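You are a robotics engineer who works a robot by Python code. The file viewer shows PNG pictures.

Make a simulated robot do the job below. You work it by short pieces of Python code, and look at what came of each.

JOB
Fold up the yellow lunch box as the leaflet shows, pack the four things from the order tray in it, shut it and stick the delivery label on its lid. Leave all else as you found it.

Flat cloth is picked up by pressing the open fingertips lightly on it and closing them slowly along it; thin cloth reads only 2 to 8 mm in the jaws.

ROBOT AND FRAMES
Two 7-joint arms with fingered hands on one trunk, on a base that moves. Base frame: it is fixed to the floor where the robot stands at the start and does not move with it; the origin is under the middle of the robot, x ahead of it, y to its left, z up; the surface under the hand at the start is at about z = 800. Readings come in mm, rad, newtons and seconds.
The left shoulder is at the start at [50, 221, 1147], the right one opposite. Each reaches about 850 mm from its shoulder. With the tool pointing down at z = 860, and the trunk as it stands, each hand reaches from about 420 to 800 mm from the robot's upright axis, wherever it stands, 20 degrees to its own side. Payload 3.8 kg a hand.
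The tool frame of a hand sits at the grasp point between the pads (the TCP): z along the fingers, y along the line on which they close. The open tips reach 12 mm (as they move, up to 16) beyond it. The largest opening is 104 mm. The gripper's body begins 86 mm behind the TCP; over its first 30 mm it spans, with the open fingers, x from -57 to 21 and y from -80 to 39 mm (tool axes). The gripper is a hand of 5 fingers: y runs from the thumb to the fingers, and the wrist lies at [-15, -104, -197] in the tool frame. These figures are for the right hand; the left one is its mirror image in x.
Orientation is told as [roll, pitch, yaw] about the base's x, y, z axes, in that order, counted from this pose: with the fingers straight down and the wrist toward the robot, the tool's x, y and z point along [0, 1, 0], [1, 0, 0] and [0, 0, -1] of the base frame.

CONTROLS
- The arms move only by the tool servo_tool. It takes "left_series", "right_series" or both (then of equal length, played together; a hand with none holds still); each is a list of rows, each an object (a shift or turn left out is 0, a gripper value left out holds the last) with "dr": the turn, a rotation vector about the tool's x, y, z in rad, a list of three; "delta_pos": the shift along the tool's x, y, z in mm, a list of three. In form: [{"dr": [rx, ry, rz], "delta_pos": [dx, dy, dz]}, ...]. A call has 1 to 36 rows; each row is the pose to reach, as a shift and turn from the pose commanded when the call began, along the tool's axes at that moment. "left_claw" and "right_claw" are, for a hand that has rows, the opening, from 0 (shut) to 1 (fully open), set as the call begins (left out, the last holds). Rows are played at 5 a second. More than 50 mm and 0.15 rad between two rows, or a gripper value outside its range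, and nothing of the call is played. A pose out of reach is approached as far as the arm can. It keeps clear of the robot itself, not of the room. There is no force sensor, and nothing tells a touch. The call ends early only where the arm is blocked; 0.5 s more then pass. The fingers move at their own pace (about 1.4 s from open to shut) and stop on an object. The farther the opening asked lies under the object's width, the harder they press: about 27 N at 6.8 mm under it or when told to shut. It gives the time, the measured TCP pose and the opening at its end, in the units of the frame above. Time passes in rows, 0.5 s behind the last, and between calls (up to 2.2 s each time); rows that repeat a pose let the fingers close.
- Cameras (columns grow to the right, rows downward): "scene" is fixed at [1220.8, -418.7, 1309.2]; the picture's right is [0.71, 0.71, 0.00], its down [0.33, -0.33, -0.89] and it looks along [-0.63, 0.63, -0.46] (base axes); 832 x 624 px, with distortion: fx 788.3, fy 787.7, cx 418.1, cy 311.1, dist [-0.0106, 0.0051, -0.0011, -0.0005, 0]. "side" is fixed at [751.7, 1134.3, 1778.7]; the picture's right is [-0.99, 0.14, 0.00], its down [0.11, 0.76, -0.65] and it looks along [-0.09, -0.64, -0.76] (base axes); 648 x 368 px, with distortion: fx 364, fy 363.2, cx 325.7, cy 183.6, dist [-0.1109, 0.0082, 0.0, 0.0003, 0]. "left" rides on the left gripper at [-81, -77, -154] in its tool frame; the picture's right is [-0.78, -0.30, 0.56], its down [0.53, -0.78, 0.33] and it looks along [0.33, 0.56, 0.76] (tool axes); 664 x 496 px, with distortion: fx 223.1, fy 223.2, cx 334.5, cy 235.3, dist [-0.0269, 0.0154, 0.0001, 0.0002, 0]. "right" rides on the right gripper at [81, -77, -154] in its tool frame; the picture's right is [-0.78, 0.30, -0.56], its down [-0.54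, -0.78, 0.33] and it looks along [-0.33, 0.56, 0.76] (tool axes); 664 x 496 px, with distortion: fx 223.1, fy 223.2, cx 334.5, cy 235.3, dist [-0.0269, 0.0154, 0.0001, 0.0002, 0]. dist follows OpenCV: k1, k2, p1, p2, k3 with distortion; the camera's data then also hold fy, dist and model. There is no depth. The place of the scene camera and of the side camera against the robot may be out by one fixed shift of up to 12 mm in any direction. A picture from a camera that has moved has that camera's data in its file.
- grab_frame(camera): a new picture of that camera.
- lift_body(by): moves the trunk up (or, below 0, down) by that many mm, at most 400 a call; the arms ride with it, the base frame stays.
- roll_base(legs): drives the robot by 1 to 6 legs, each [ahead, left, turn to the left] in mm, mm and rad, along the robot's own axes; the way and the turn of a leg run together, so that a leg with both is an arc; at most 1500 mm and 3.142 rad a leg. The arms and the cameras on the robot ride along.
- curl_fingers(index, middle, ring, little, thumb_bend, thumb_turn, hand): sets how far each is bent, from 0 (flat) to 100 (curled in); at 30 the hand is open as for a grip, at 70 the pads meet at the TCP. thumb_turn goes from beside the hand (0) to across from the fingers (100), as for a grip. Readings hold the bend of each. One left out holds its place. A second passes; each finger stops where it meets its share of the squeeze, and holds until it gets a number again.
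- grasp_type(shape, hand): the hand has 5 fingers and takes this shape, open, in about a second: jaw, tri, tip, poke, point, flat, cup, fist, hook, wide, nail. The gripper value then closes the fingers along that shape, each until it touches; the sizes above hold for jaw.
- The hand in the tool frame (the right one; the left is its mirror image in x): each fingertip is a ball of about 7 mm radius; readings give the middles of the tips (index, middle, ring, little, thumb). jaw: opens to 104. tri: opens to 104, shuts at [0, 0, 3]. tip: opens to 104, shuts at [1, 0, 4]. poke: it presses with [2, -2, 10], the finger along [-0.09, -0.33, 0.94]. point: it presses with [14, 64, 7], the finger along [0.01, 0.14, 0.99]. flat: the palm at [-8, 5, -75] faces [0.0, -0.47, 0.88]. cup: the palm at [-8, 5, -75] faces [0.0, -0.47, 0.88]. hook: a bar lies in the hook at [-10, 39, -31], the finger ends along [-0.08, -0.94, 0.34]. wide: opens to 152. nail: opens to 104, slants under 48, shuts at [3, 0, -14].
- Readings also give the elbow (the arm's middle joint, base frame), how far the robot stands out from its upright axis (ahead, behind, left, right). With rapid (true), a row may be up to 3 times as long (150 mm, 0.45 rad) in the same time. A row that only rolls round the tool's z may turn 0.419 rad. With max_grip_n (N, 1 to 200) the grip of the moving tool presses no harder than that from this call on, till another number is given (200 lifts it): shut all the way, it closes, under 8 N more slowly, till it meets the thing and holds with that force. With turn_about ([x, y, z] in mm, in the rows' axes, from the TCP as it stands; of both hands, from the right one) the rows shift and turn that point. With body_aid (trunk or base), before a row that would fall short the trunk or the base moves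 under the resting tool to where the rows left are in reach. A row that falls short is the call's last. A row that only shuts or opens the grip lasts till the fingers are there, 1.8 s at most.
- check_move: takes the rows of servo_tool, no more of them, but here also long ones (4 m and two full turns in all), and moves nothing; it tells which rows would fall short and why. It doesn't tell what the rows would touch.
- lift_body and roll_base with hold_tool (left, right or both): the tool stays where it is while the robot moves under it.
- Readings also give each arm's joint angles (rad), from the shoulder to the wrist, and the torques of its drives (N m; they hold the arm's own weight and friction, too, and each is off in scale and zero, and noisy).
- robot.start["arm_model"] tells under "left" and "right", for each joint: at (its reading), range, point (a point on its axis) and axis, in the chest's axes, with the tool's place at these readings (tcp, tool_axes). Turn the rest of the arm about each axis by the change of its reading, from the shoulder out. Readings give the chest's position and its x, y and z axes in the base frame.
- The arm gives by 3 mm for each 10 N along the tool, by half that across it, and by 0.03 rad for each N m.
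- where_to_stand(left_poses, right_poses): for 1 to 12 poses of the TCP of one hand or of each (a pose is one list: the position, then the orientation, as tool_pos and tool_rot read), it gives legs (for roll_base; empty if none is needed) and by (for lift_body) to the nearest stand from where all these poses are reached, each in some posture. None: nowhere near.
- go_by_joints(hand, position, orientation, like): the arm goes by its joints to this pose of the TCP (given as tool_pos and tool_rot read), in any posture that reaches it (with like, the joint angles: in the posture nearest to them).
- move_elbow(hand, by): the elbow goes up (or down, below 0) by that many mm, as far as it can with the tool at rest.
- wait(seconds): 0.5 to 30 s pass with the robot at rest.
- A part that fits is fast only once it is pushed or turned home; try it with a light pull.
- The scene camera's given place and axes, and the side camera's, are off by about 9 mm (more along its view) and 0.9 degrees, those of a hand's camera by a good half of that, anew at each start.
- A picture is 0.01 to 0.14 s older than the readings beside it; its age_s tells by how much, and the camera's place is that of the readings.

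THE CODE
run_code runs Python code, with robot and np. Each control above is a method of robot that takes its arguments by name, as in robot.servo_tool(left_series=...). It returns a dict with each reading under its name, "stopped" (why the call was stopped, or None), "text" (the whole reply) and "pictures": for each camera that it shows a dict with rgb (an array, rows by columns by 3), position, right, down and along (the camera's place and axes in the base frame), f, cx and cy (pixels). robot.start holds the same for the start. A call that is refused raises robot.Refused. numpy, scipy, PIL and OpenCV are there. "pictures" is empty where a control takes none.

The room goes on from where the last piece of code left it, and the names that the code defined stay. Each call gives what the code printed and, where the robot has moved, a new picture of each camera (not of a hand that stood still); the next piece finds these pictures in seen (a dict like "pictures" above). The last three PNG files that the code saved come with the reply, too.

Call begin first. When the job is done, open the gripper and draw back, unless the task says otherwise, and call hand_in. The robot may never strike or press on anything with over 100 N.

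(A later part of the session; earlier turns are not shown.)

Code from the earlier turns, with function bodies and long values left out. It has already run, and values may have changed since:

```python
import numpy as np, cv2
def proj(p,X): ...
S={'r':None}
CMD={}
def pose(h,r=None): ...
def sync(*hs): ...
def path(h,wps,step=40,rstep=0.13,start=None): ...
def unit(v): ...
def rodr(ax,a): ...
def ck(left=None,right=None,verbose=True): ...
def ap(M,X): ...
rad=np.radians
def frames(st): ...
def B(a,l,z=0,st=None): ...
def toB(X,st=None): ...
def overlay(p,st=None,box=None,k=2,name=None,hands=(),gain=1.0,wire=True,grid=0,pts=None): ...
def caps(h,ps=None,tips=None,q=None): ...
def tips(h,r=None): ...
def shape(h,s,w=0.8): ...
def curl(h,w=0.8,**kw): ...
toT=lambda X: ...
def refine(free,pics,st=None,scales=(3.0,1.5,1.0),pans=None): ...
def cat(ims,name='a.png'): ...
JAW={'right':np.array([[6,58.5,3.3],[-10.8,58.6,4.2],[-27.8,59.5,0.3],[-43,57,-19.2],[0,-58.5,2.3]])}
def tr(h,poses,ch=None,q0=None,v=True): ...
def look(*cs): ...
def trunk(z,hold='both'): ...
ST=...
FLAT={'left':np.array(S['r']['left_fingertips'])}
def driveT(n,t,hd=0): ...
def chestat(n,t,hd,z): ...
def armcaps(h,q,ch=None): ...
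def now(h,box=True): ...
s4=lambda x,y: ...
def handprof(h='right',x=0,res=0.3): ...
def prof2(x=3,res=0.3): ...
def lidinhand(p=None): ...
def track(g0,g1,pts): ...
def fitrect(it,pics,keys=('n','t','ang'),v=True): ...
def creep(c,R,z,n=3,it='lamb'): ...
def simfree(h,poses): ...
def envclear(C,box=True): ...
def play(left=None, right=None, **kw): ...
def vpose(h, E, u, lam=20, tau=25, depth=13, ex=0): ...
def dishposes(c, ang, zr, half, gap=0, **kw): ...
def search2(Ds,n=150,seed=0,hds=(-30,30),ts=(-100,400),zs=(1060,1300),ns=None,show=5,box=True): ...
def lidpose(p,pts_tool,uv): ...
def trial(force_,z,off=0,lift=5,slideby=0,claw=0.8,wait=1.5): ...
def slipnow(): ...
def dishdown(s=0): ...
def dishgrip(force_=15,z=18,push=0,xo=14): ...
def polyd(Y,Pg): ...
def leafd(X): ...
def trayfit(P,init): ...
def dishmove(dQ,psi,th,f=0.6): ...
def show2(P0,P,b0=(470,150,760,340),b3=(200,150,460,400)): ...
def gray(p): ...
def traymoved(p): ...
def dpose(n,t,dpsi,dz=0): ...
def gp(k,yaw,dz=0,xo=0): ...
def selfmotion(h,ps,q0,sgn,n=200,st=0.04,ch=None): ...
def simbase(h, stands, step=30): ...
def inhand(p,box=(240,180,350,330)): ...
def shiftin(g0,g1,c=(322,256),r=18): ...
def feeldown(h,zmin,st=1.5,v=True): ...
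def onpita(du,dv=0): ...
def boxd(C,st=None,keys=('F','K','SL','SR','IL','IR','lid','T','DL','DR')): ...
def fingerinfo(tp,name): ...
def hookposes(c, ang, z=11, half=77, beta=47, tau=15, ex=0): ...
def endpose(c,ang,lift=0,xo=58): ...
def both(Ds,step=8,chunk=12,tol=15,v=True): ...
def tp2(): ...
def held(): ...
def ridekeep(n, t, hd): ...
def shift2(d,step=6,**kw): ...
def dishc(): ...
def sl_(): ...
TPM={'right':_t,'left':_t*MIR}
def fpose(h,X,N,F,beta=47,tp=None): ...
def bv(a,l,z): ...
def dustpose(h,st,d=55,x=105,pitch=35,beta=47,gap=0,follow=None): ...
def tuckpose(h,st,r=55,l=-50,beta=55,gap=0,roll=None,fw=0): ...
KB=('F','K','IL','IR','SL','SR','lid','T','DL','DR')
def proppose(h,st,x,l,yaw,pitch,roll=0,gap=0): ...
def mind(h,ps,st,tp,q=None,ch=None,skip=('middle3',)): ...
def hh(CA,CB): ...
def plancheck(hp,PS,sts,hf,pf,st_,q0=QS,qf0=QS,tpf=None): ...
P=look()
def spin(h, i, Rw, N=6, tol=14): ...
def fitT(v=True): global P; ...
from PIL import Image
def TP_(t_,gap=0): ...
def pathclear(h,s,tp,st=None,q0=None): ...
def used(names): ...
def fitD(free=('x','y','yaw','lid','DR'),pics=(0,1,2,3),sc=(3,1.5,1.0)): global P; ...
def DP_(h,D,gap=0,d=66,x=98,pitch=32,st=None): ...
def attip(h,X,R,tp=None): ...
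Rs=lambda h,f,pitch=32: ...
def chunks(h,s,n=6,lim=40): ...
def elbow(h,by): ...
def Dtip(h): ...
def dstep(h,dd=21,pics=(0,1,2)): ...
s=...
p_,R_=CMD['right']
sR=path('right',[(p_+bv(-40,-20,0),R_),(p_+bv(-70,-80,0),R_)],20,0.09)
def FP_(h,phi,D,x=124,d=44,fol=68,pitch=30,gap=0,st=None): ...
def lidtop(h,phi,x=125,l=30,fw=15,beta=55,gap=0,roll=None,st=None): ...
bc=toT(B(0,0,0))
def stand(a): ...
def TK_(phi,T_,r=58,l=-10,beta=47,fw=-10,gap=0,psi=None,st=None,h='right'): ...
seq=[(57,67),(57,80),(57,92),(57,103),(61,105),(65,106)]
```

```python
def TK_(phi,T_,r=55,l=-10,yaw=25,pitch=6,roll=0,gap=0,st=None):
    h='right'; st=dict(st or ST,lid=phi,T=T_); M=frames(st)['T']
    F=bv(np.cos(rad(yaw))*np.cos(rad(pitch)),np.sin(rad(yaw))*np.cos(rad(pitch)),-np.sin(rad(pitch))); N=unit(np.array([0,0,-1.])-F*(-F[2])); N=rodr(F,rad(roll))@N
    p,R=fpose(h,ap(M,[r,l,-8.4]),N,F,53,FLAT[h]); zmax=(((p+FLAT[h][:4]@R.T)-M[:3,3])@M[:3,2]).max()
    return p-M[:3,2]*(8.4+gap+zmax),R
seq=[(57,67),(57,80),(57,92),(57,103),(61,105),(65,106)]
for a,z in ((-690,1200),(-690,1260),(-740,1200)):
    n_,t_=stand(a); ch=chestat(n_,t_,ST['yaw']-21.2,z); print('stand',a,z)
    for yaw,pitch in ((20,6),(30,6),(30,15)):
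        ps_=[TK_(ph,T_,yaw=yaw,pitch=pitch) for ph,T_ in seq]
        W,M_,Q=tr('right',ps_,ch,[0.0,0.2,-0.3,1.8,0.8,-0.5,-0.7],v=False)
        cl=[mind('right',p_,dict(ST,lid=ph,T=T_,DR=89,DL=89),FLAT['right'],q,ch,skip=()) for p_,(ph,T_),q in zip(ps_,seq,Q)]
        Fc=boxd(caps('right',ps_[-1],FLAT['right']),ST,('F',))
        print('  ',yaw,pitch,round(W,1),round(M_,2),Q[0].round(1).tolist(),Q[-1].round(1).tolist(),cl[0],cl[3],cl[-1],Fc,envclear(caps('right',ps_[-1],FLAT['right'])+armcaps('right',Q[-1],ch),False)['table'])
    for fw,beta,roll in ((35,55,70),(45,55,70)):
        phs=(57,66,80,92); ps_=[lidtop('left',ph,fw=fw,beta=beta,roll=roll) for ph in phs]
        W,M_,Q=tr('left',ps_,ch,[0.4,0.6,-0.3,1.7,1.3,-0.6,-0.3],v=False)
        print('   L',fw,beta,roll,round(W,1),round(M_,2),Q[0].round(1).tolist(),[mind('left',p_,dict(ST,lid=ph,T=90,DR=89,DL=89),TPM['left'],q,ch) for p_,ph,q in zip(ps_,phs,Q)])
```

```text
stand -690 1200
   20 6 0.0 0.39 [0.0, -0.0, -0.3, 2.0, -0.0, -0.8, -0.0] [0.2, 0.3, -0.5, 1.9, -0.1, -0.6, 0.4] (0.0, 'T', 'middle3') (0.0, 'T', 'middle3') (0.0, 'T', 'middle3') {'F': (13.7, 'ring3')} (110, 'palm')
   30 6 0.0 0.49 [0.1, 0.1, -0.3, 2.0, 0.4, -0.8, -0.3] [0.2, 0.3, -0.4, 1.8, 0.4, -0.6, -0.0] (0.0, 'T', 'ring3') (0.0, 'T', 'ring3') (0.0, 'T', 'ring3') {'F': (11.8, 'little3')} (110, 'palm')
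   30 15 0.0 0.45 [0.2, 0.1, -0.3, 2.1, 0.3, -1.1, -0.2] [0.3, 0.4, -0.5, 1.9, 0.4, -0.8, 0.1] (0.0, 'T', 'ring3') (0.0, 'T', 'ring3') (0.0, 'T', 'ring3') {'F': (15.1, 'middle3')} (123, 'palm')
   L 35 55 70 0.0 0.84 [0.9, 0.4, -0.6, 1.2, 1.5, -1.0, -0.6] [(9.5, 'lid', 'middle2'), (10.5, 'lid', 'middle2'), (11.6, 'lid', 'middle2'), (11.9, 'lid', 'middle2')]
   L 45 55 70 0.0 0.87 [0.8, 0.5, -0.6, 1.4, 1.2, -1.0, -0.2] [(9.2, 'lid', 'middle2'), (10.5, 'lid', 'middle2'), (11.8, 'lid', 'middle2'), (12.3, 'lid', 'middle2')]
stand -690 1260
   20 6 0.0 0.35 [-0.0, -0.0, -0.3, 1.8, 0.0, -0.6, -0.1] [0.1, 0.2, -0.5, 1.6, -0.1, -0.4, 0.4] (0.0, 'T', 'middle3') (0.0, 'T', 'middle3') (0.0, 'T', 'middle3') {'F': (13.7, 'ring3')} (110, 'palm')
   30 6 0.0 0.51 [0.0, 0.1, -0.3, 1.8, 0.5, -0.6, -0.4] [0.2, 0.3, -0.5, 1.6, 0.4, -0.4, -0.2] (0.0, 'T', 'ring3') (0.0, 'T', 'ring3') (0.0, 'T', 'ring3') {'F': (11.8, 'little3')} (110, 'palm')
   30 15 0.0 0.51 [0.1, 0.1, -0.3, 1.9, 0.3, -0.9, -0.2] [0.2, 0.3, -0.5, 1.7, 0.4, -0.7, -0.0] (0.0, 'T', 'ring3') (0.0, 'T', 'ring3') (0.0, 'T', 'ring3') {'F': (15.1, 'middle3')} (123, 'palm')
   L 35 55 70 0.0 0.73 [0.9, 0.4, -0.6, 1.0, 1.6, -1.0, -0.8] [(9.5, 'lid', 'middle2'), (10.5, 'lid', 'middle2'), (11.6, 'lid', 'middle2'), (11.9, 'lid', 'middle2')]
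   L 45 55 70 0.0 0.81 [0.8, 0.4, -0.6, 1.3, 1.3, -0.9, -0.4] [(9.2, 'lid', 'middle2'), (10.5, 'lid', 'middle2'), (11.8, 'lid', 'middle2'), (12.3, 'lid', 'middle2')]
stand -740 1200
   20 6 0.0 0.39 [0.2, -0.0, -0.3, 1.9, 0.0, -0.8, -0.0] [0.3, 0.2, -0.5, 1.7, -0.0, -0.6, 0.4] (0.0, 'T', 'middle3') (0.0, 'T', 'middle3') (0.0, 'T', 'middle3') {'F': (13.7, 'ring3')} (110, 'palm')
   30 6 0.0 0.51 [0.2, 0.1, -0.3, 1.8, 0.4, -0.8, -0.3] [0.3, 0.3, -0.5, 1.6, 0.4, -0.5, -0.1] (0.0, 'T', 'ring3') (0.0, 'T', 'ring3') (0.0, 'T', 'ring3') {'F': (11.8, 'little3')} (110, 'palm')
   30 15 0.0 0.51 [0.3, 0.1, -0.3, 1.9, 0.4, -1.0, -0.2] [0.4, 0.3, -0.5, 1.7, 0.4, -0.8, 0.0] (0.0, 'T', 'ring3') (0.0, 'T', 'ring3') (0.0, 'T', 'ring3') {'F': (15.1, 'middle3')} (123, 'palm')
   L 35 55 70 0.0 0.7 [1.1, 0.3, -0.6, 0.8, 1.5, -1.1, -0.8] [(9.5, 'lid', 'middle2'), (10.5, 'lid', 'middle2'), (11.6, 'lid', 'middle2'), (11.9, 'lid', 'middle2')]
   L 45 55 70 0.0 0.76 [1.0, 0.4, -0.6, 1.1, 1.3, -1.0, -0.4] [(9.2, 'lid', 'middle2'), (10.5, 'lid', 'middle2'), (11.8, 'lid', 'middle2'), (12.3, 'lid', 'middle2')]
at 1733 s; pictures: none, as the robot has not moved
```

```python
sync('left'); sync('right')
p_,R_=CMD['left']; s=path('left',[(p_+bv(-10,25,10),R_)],15,0.1); assert ck(left=s); play(left=s,quiet=True)
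n_,t_=stand(-690)
print(simbase('left',[(n_,t_)]),simbase('right',[(n_,t_)]))
driveT(n_,t_,ST['yaw']-21.2); sync()
trunk(1230,None)
now('left'); now('right')
curl('right',index=5,middle=20,ring=5,little=0)
FA=lambda h,phi,D,gap=0,**k: FP_(h,phi,D,fol=60,pitch=30,gap=gap,**k)
for h,sg in (('left',1),('right',-1)):
    pe,Re=FA(h,0,58,25); p_,R_=CMD[h]
    s=path(h,[(pe+bv(-130,sg*25,0),Re),(pe+bv(-30,sg*20,0),Re),(pe,Re)],25,0.09)
    print(h,np.round(S['r'][h+'_joint angles'],1).tolist(),pathclear(h,s,TPM[h]),ck(**{h:s}),len(s))
    S['s'+h]=s
```

```text
{'leaf': (216, 'wristj'), 'table': (213, 'palm'), 'wall': (511, 'index3'), 'printer': (453, 'index3'), 'box': (41, 'middle3')} {'leaf': (542, 'index3'), 'table': (143, 'palm'), 'wall': (591, 'middle3'), 'printer': (415, 'middle3'), 'box': (47, 'little3')}
base [-128.0, -198.5, 0.299]
(array([-191.1, -138.8]), np.float64(-4.068561925588387)) None
chest [-138.6, -204.2, 1229.7] 
left T [ 302.8    7.6 1008.3] elbow [ -93.4  307.2 1052. ] {'leaf': (300, 'palm'), 'table': (189, 'palm'), 'wall': (671, 'index3'), 'printer': (572, 'index3'), 'box': (113, 'middle3')}
right T [ 213.1 -148.   938.5] elbow [-124.7 -570.8 1025.6] {'leaf': (561, 'middle3'), 'table': (177, 'palm'), 'wall': (748, 'middle3'), 'printer': (562, 'middle3'), 'box': (103, 'ring3')}
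right [5.0, 6.0, 5.0, 0.0, 71.0, 2.0] [[10.2, 90.8, -17.1], [-10.6, 96.9, -8.7], [-30.3, 92.5, -18.5], [-55.1, 75.7, -37.7], [41.2, 55.6, -46.5]]
left ik [0.0, 0.0, 5.0] box (25.9, 'DL', 'middle3', 7) {'leaf': (238, 'wristj'), 'table': (195, 'palm'), 'wall': (464, 'index3'), 'printer': (397, 'middle3')}
left [0.1, 0.9, -0.1, 2.0, 1.4, -0.9, 1.2] 25.9 True 11
right ik [0.04, 0.0, 8.0] box (26.6, 'DR', 'middle3', 14) {'leaf': (560, 'middle3'), 'table': (175, 'palm'), 'wall': (490, 'index3'), 'printer': (330, 'index3')}
right [0.3, 0.9, -1.0, 2.1, 2.0, 0.3, -0.1] 26.6 True 18
at 1740 s; pictures: scene, right, left, side
```

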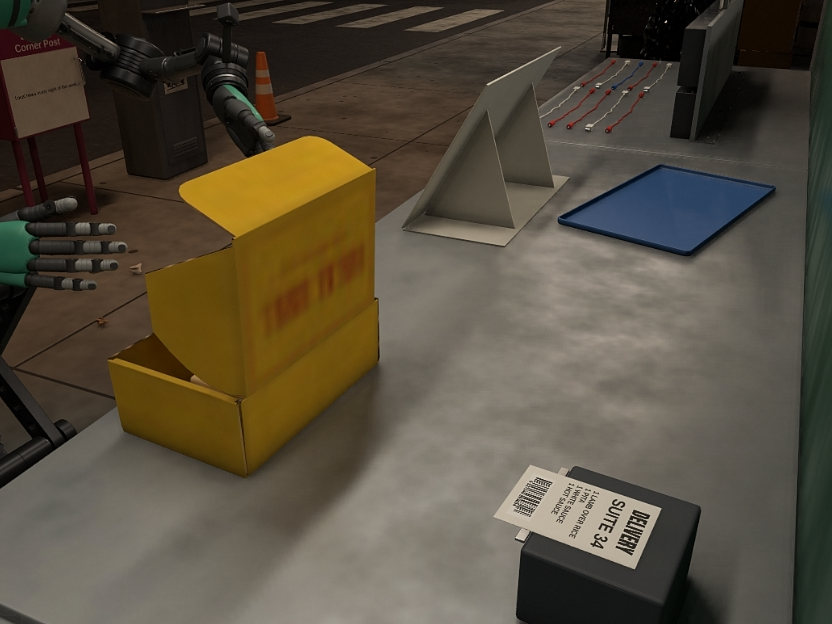

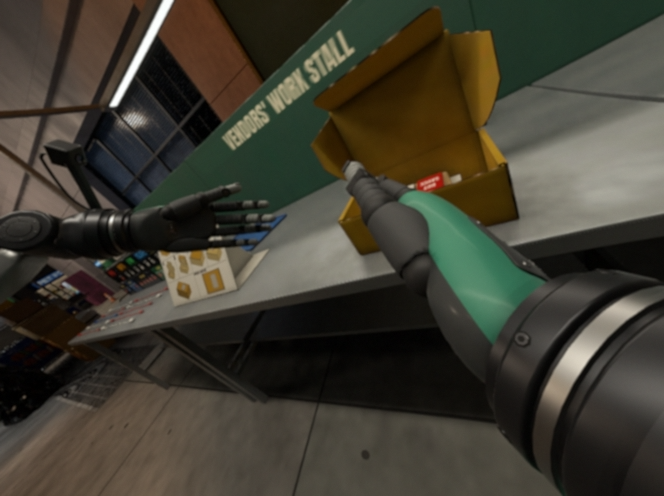

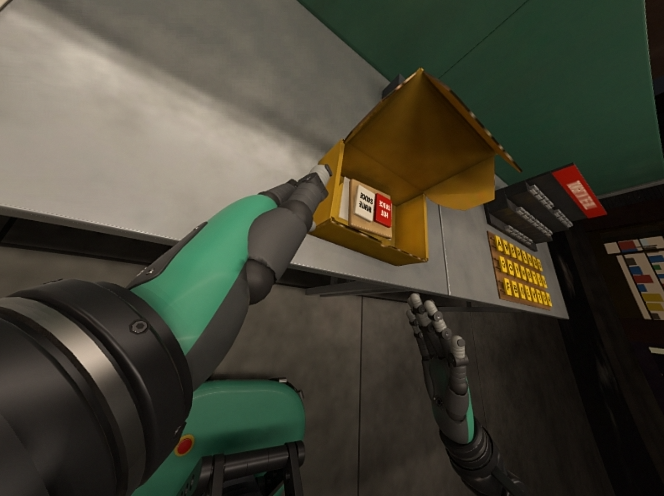

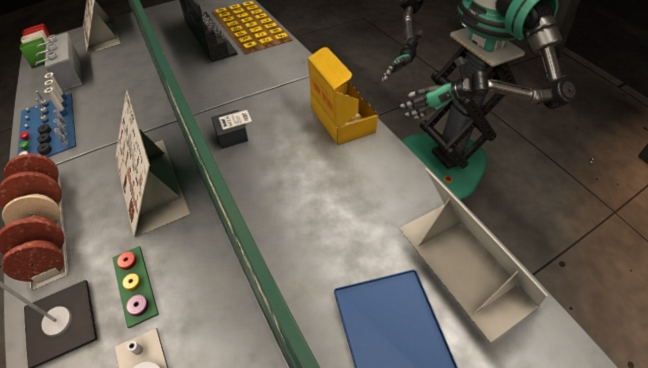

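```python
play(right=[CMD['right']],quiet=True,max_grip_n=200)
curl('right',index=5,middle=20,ring=5,little=0)
tt=(tips('right')-pose('right')[0])@pose('right')[1]
assert np.linalg.norm(tt[1]-TPM['right'][1])<4
chunks('left',S['sleft'],12); chunks('right',S['sright'],9)
fitD(('x','y','yaw','lid','T','DR','DL'))
cat([overlay(P[2],ST,(0,0,664,496),1),overlay(P[3],ST,(0,0,664,496),1)],'c.png')
```

```text
right [5.0, 7.0, 5.0, 0.0, 73.0, 5.0] [[10.2, 90.8, -17.1], [-11.4, 94.1, -6.5], [-30.3, 92.5, -18.5], [-55.1, 75.7, -37.7], [41.2, 55.6, -46.5]]
Traceback (most recent call last):
  File "code287", line 5, in <module>
    assert np.linalg.norm(tt[1]-TPM['right'][1])<4
           ^^^^^^^^^^^^^^^^^^^^^^^^^^^^^^^^^^^^^^^
AssertionError
at 1742 s; pictures: scene, side
```

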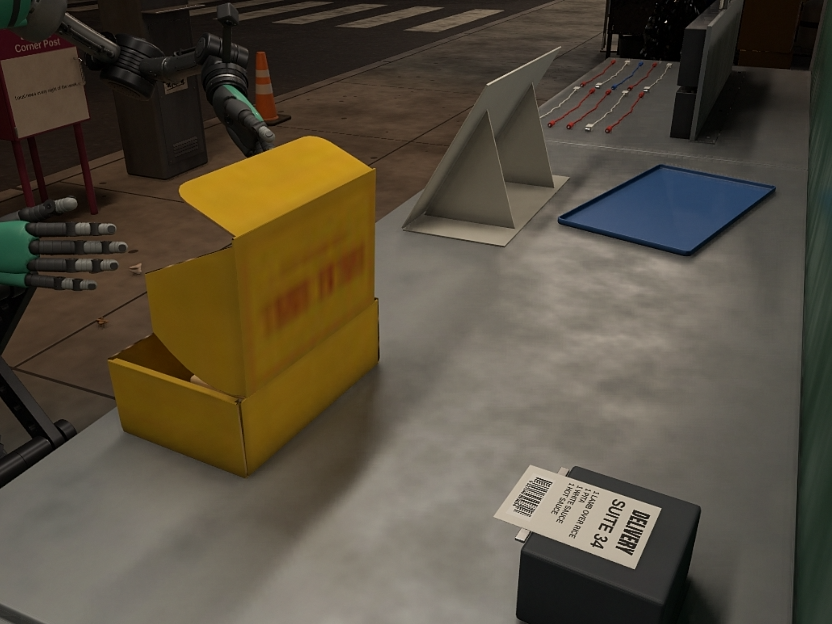

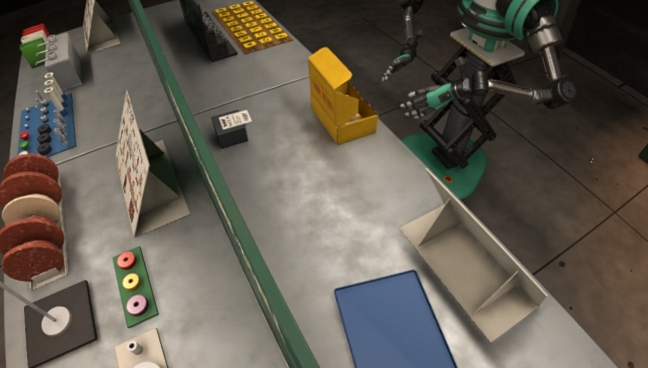

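```python
shape('right','jaw'); shape('right','flat')
curl('right',middle=20)
curl('right',index=5,ring=5,little=0)
tt=(tips('right')-pose('right')[0])@pose('right')[1]
print(np.linalg.norm(tt[1]-TPM['right'][1]))
```

```text
right [1.0, 20.0, 0.0, 3.0, 74.0, 6.0] [[10.7, 92.7, -21.2], [-11.2, 76.4, -0.1], [-33.2, 97.7, -25.4], [-54.3, 73.0, -33.6], [41.2, 56.3, -46.7]]
right [5.0, 20.0, 5.0, 0.0, 74.0, 6.0] [[10.9, 91.1, -18.4], [-11.2, 76.4, -0.1], [-31.9, 93.3, -19.7], [-54.8, 76.3, -36.6], [41.2, 56.3, -46.7]]
0.44721359549995887
at 1749 s; pictures: scene, side
```

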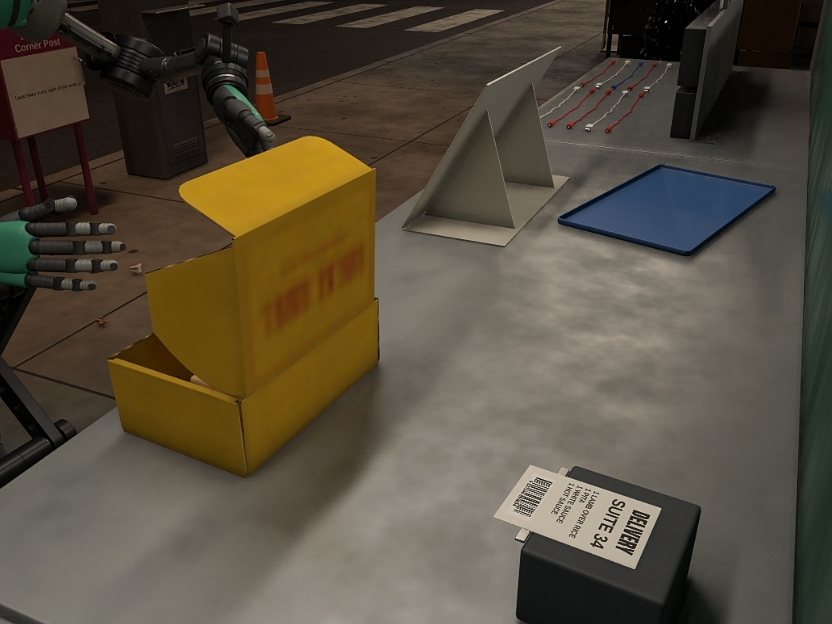

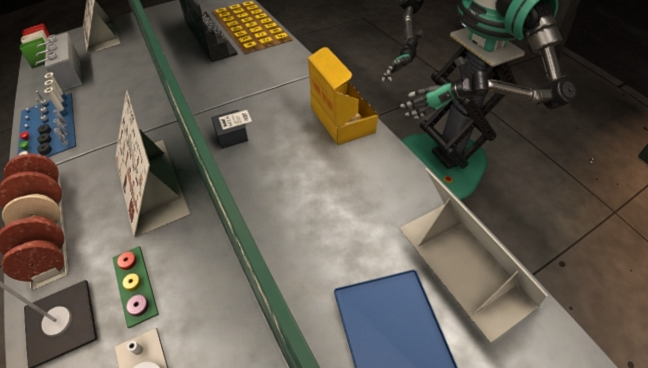

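```python
chunks('left',S['sleft'],12); chunks('right',S['sright'],9)
fitD(('x','y','yaw','lid','T','DR','DL'))
cat([overlay(P[2],ST,(0,0,664,496),1),overlay(P[3],ST,(0,0,664,496),1)],'c.png')
```

```text
0 [0.9, 0.5, -0.4, 1.2, 1.2, -1.0, 1.0] {'box': (18, 'middle3')}
0 [2.0, 1.1, -2.3, 1.9, 2.9, 0.0, 0.3] {'box': (81, 'index3')}
9 [1.7, 0.7, -1.9, 1.1, 2.5, -0.4, 0.8] {'box': (25, 'middle3')}
fit {'x': 531.0, 'y': 1.1, 'yaw': 16.8, 'lid': 0.0, 'T': 65.8, 'DR': 60.0, 'DL': 60.2} score 745
  right mid on DR [ 41.1 122.3 -31.3] on lid [[122.3, -164.2, 20.0], [104.7, -192.0, 16.5]]
  left mid on DL [  48.4 -122.3  -26. ] on lid [[122.3, 163.1, 29.1], [107.0, 195.4, 20.7]]
at 1757 s; pictures: scene, right, left, side, c.png
```

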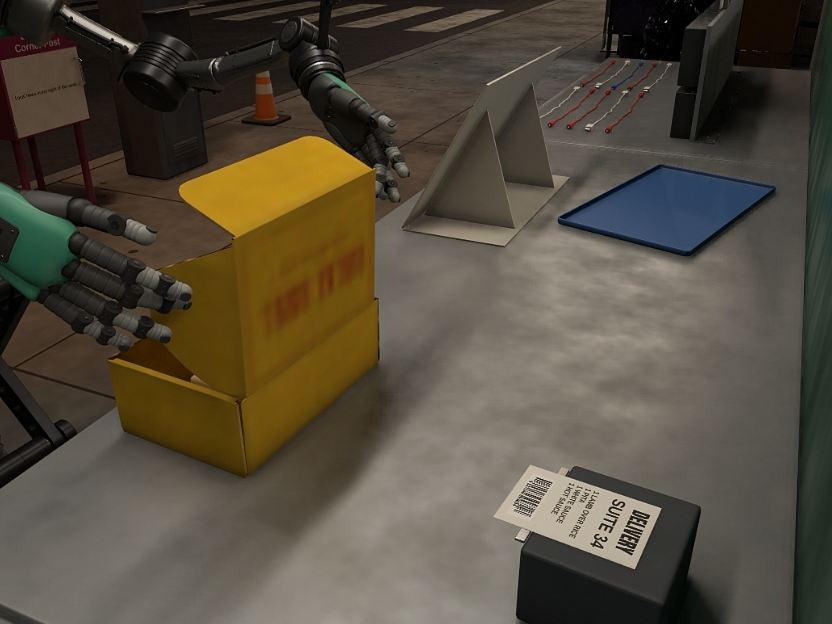

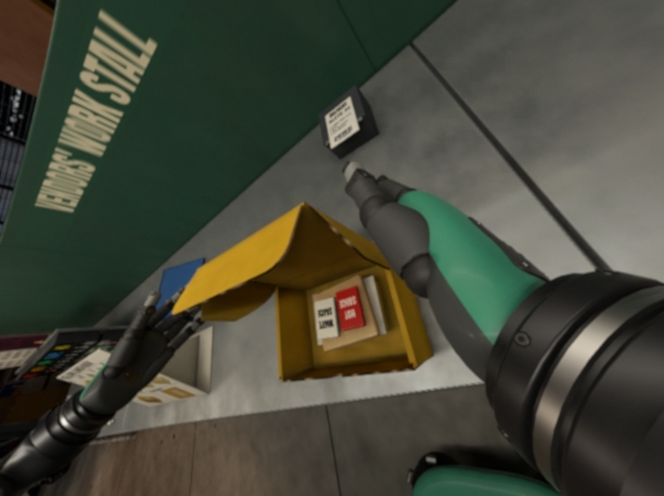

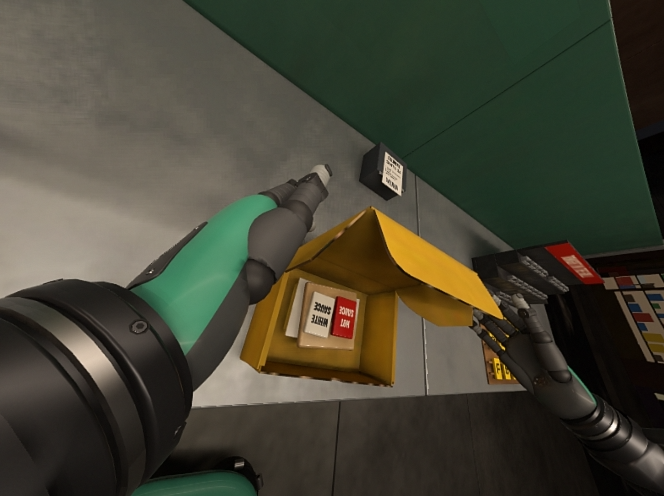

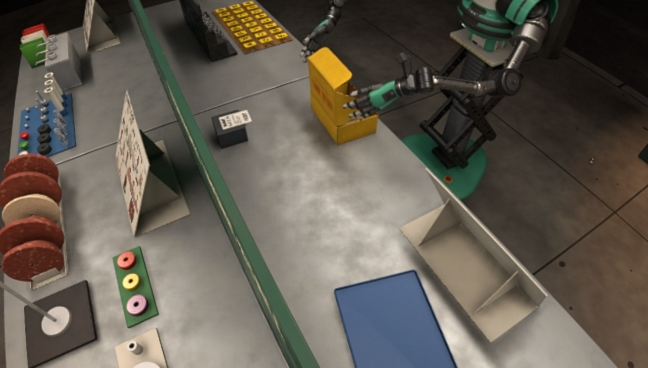

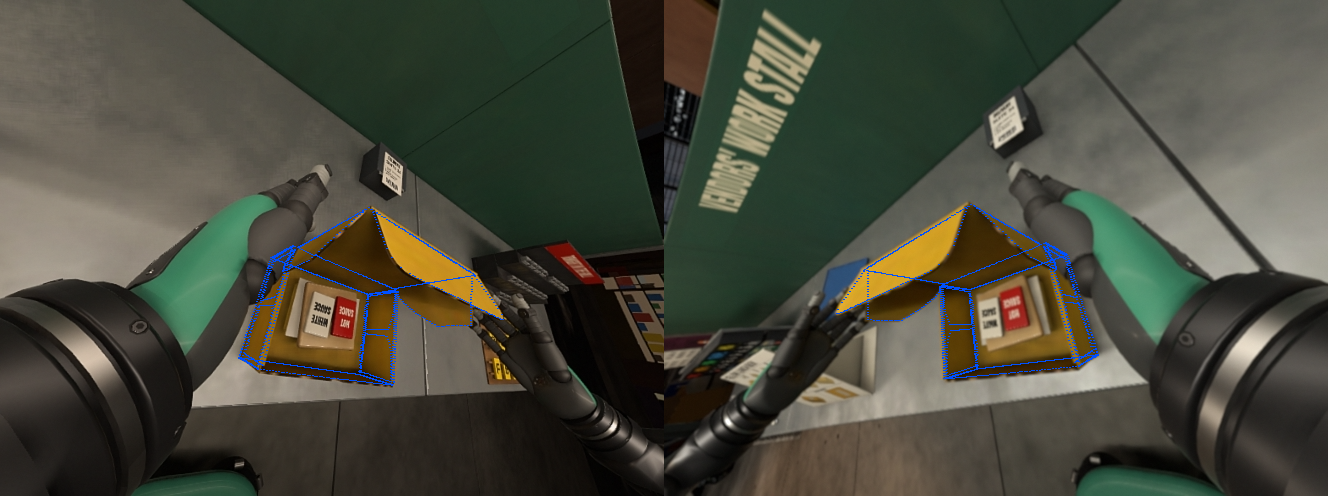

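```python
print(toT(np.array(S['r']['right_elbow'])),toT(np.array(S['r']['left_elbow'])))
elbow('right',float(S['r']['left_elbow'][2]-S['r']['right_elbow'][2]))
sync('right')
def meas(h): return (tips(h)-pose(h)[0])@pose(h)[1]
TPM0={h:TPM[h].copy() for h in TPM}
for h in TPM: TPM[h]=meas(h); print(h,TPM[h][1].round(1))
def pair(fn,args):
    out={}
    for h in ('left','right'): out[h]=[fn(h,*a) for a in args]
    return out
full=pair(FA,[(0,60,10)]+[(0,D,0) for D in range(60,96,5)]+[(ph,95,0) for ph in range(5,58,4)])
print(ck(left=full['left'],right=full['right']))
```

```text
[  45.5 -554.3 1223.4] [  84.   182.7 1075.9]
[0.94, 0.47, -0.46, 1.14, 1.26, -0.97, 1.03] [  34.9 -501.1 1080.3] [ 0.4  1.5 -1.7] 
right [-11.2  76.4  -0.1]
left [13.5 69.8  6. ]
True
at 1759 s; pictures: scene, side
```

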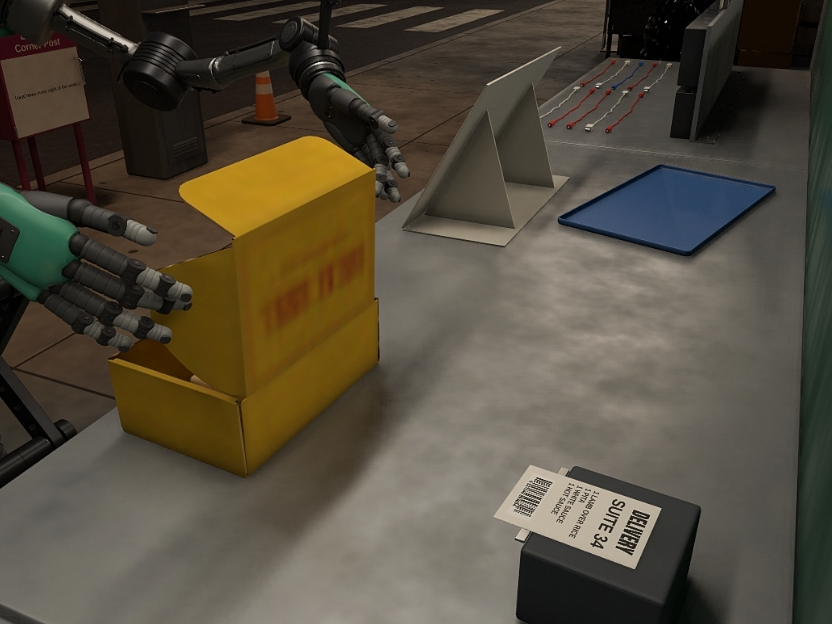

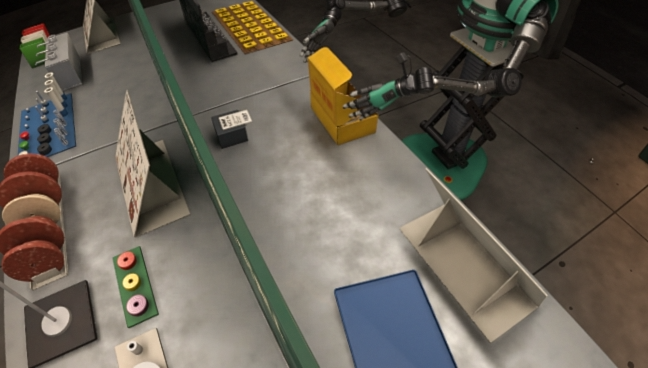

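```python
def go2(args,fn=None,tol=14):
    s=pair(fn or FA,args)
    for h in s:
        pre_=path(h,[s[h][0]],6,0.05); s[h]=(pre_,s[h][1:])
    n=max(len(s[h][0]) for h in s)
    s={h:s[h][0]+[s[h][0][-1]]*(n-len(s[h][0]))+s[h][1] for h in s}
    assert ck(left=s['left'],right=s['right'])
    play(left=s['left'],right=s['right'],quiet=True,tol=tol)
def state2(free=('x','y','yaw','lid','DR','DL'),pics=(0,1,2,3)):
    global P
    ST['DR']=Dtip('right'); ST['DL']=Dtip('left')
    P=look(); refine(list(free),[P[i] for i in pics],scales=(3,1.5,1.0))
    Ml=frames(ST)['lid']
    for h in ('left','right'):
        print(' ',h,'tip on lid',((tips(h)[1]-Ml[:3,3])@Ml[:3,:3]).round(1),'D by tip %.1f'%Dtip(h),'tip in tool',meas(h)[1].round(1),'arm err',toB(pose(h)[0]).round(1)-toB(CMD[h][0]).round(1))
    cat([overlay(P[2],ST,(200,100,560,440),2),overlay(P[3],ST,(120,100,480,440),2)],'c.png')
go2([(0,60,5),(0,60,2)]+[(0,D,0) for D in np.arange(61,95,3)])
state2()
```

```text
fit {'x': 530.0, 'y': 1.1, 'yaw': 17.1, 'lid': 1.2, 'DR': 87.8, 'DL': 92.1} score 639
  left tip on lid [123.1 124.5  36. ] D by tip 90.6 tip in tool [13.  72.5  5. ] arm err [ 1.8  1.5 -1.7]
  right tip on lid [ 124.4 -126.2   40. ] D by tip 88.1 tip in tool [-10.6  79.8  -2.2] arm err [-1.3 -1.  -0.2]
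at 1763 s; pictures: scene, right, left, side, c.png
```

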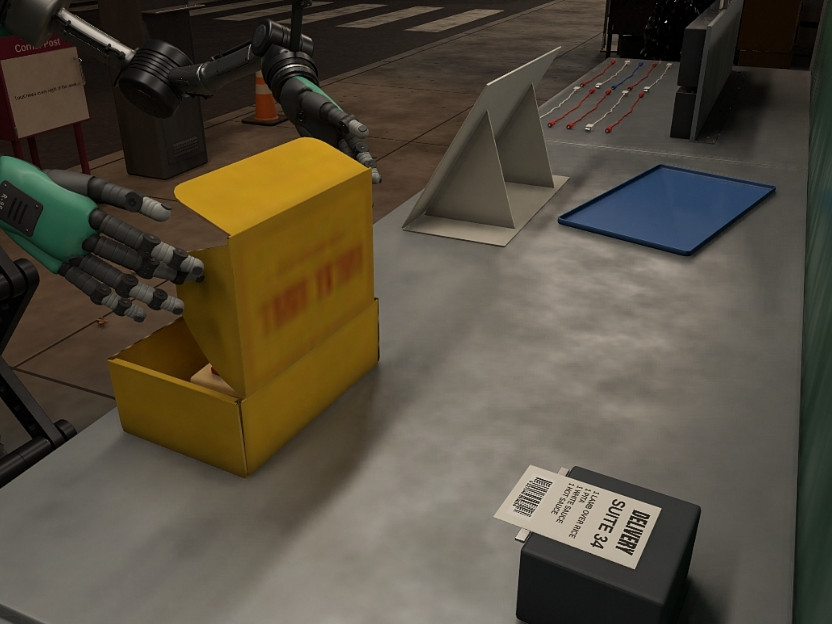

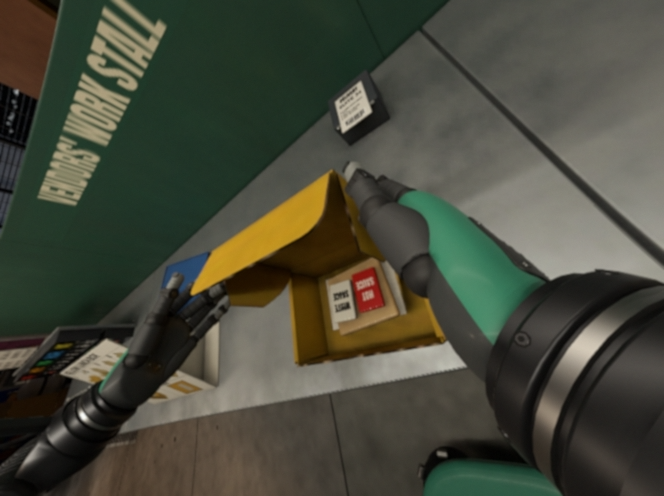

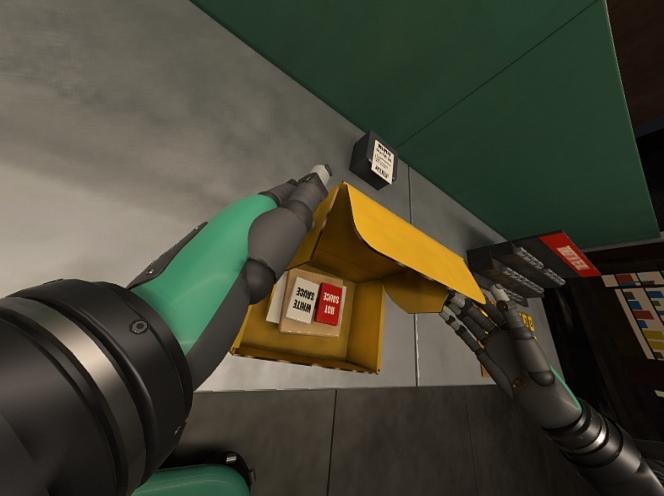

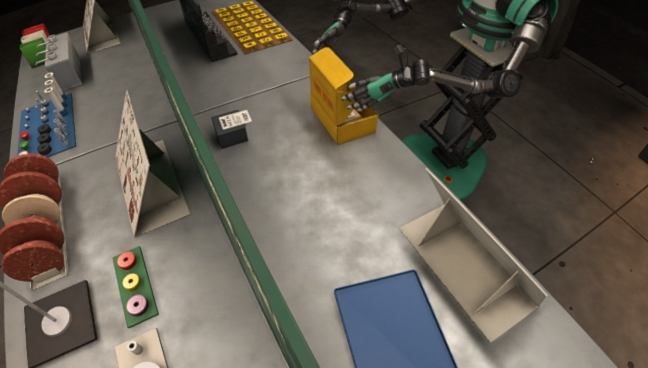

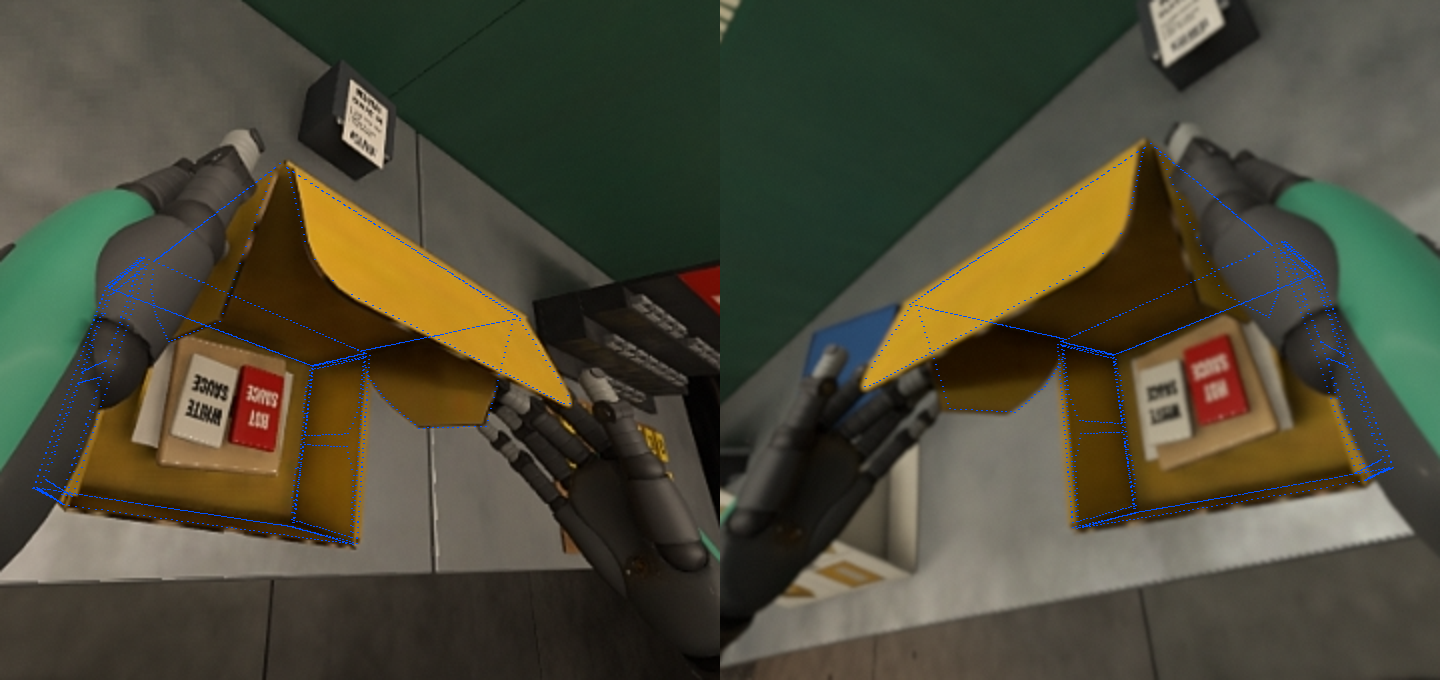

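```python
DC={'left':98.,'right':101.}
ST0=dict(ST)
FB=lambda h,phi,dD=0: FA(h,phi,DC[h]+dD,st=ST0)
go2([(0,-3),(0,0),(0,0)]+[(ph,0) for ph in np.arange(2,20.1,2)],FB)
ST['lid']=18
state2()
```

```text
fit {'x': 529.5, 'y': 0.6, 'yaw': 17.2, 'lid': 15.4, 'DR': 102.1, 'DL': 92.6} score 475
  left tip on lid [117.9 119.8  52.1] D by tip 95.7 tip in tool [13.  71.2  5.9] arm err [ 0.7  0.1 -1.2]
  right tip on lid [ 122.  -120.4   47.9] D by tip 95.5 tip in tool [-7.1 80.9 -4.5] arm err [0.7 0.3 0.5]
at 1767 s; pictures: scene, right, left, side, c.png
```

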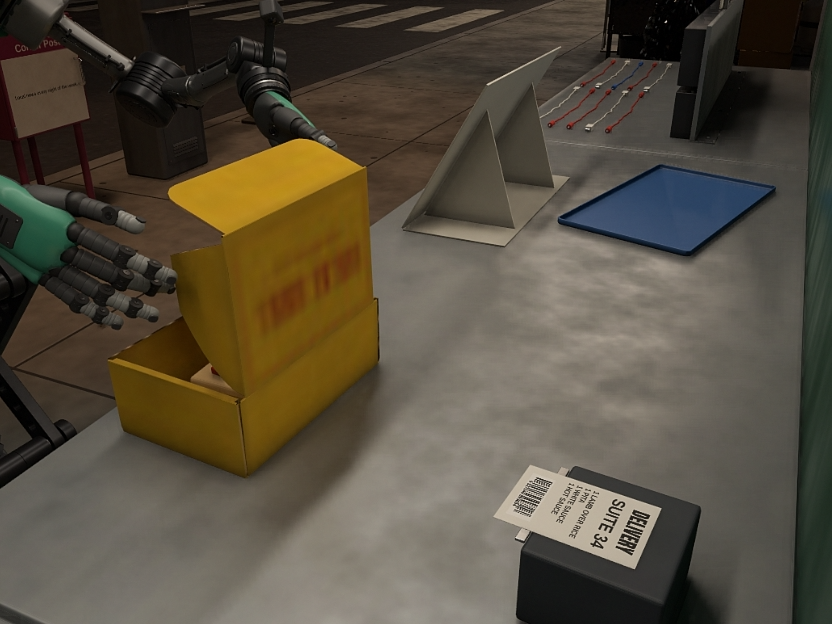

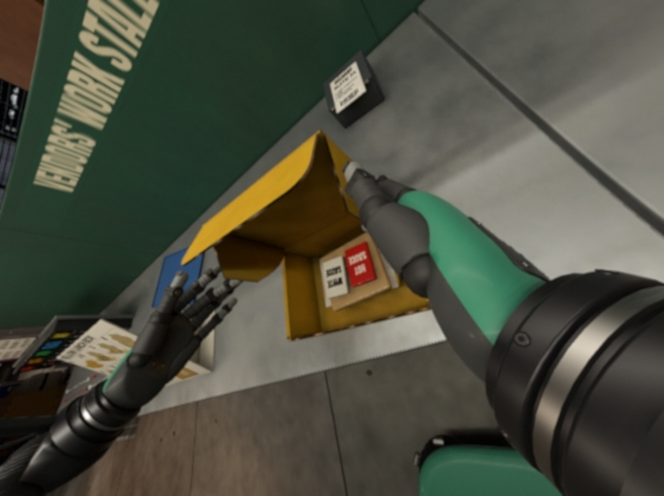

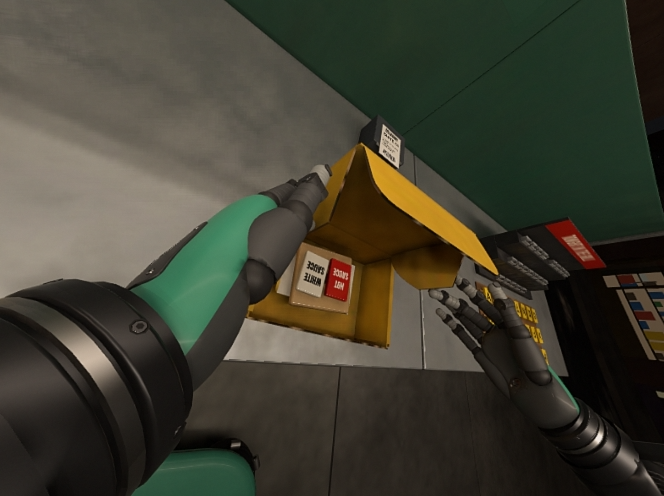

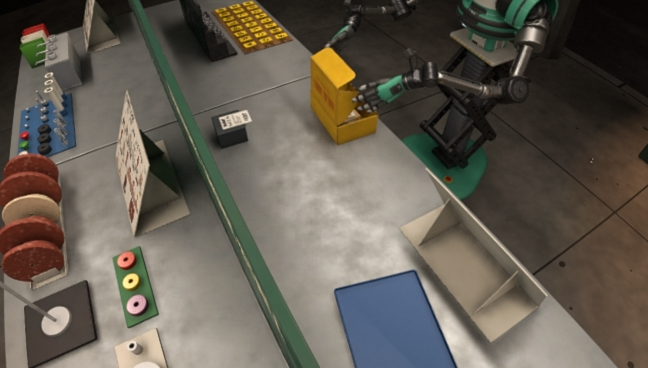

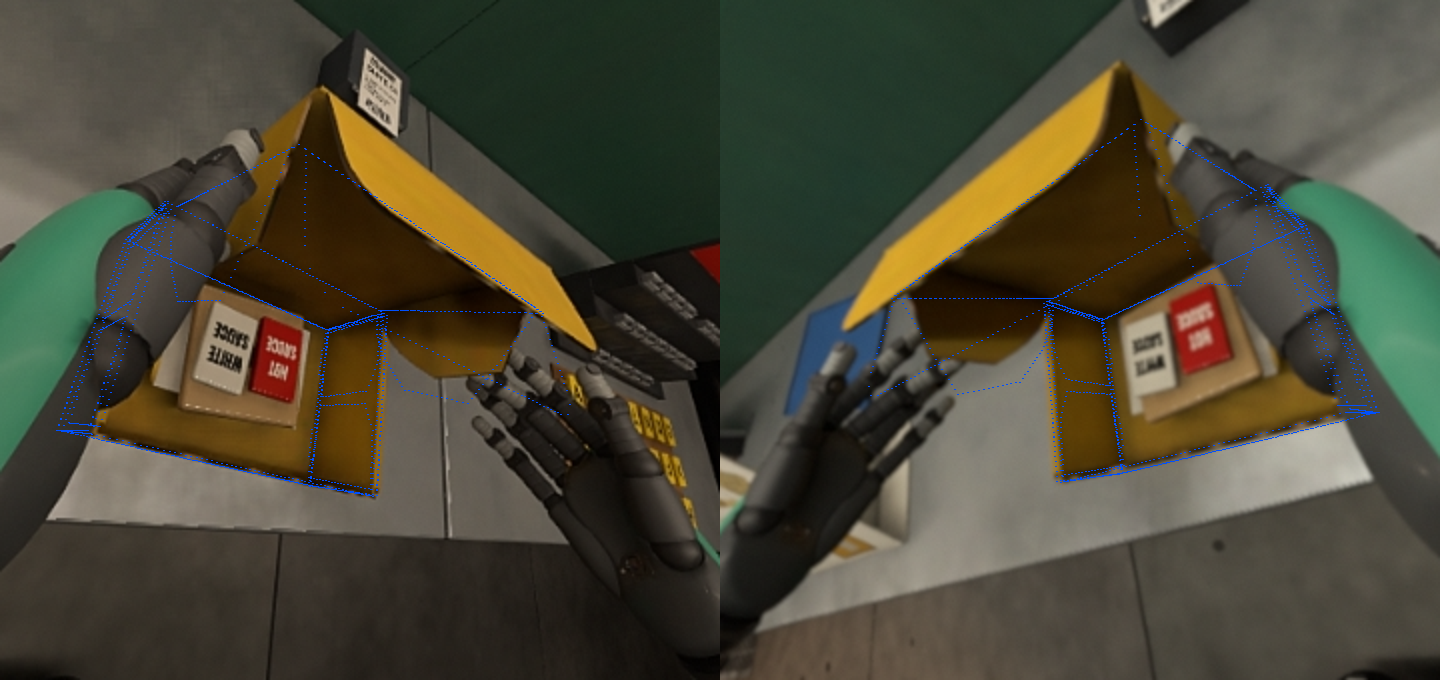

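```python
ST['lid']=4; ST['DR']=ST['DL']=93
state2(('x','y','yaw','lid','DR','DL','T'))
ST['DR'],ST['DL']=ST['DR'],ST['DL']
print(ST)
def zoom(p,X,w=40,k=6,gain=2.0):
    u,v=proj(p,np.array(X)).ravel()[:2]; im=p['rgb'][max(0,int(v-w)):int(v+w),max(0,int(u-w)):int(u+w)].astype(float)
    im=np.clip(255*(im/255*gain)**0.8,0,255).astype(np.uint8)
    return Image.fromarray(im).resize((im.shape[1]*k,im.shape[0]*k),Image.BICUBIC)
cat([zoom(P[0],B(80,-118,90),45,5,1.5),zoom(P[2],B(75,-118,90),40,6),zoom(P[3],B(75,118,90),40,6)],'a.png')
```

```text
fit {'x': 529.5, 'y': 0.6, 'yaw': 17.1, 'lid': 6.6, 'DR': 88.5, 'DL': 96.8, 'T': 66.6} score 522
  left tip on lid [108.5 119.8  69.8] D by tip 94.2 tip in tool [13.  71.2  5.9] arm err [ 0.7  0.2 -1.2]
  right tip on lid [ 113.2 -120.3   65.7] D by tip 94.0 tip in tool [-7.1 80.9 -4.5] arm err [0.7 0.3 0.5]
{'x': 529.5, 'y': 0.6, 'yaw': 17.05, 'F': 88.8, 'pitch': 0, 'z': 801.2, 'roll': 0, 'K': 88.35, 'lid': 6.6, 'T': 66.6, 'SL': 90, 'SR': 90, 'DR': 88.47, 'DL': 96.76, 'FR': 90, 'KR': 90, 'FL': 90, 'KL': 90, 'IL': 180, 'IR': 180}
at 1770 s; pictures: c.png, a.png
```

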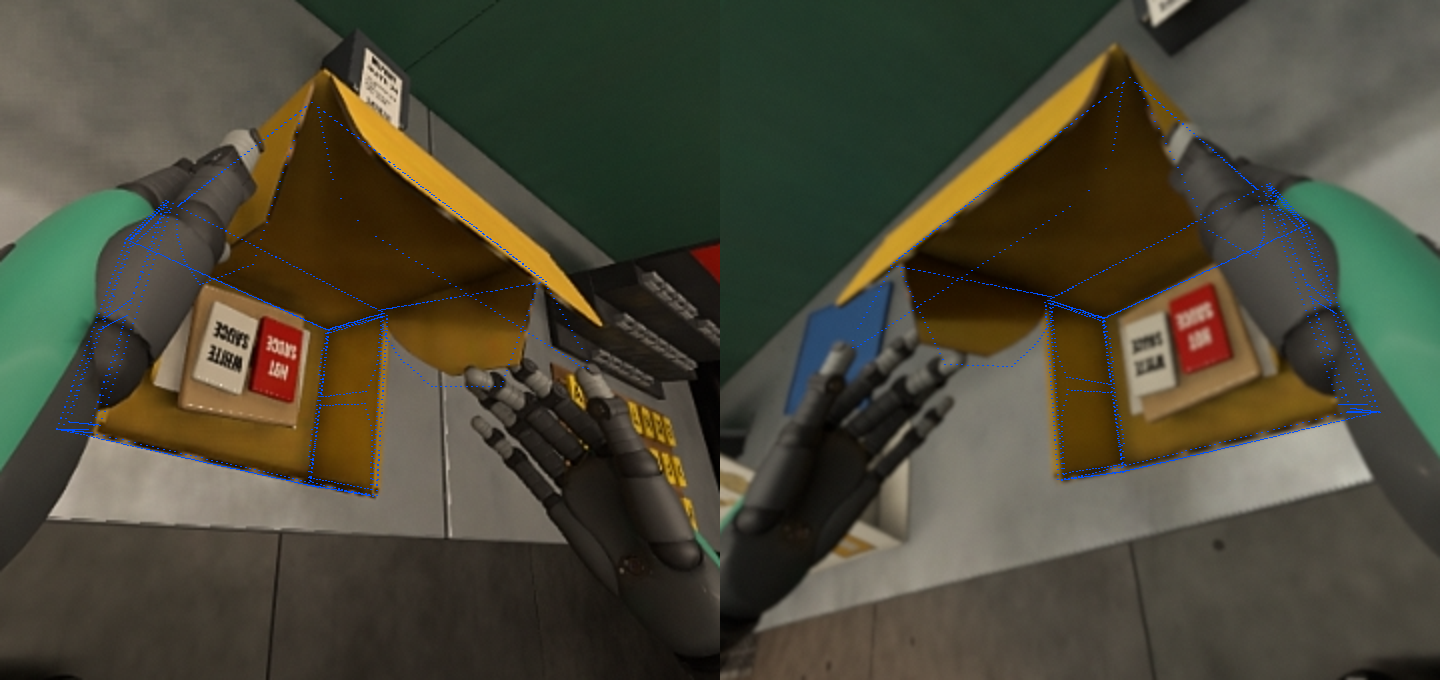

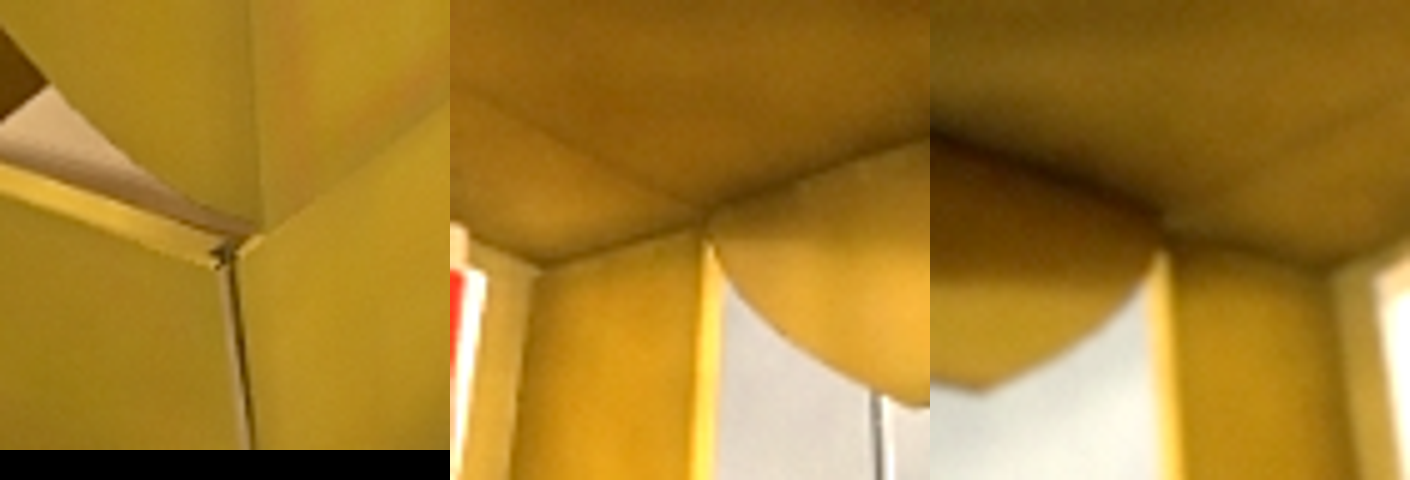

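```python
s={}
for h,sg in (('left',1),('right',-1)):
    p_,R_=CMD[h]; s[h]=path(h,[(p_+bv(3,sg*30,0),R_),(p_+bv(0,sg*75,0),R_)],6,0.05)
assert ck(left=s['left'],right=s['right']); play(left=s['left'],right=s['right'],quiet=True,tol=14)
sync(); ST.update(lid=0,DR=65,DL=65)
fitD(('x','y','yaw','lid','T','DR','DL'))
for h in ('left','right'): TPM[h]=TPM0[h]
print(JAW['left'],S['r']['left_bend'])
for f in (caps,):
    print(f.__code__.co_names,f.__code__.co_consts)
```

```text
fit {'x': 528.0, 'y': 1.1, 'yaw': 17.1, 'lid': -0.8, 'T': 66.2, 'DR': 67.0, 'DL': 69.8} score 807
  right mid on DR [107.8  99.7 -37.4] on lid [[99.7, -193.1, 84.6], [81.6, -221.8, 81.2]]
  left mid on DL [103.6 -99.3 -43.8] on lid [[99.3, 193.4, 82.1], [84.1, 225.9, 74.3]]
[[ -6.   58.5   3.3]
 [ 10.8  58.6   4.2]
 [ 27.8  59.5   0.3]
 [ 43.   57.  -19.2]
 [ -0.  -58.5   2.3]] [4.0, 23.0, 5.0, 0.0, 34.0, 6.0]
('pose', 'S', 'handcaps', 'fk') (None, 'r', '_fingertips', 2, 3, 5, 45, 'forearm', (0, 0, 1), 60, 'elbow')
at 1773 s; pictures: scene, right, left, side
```

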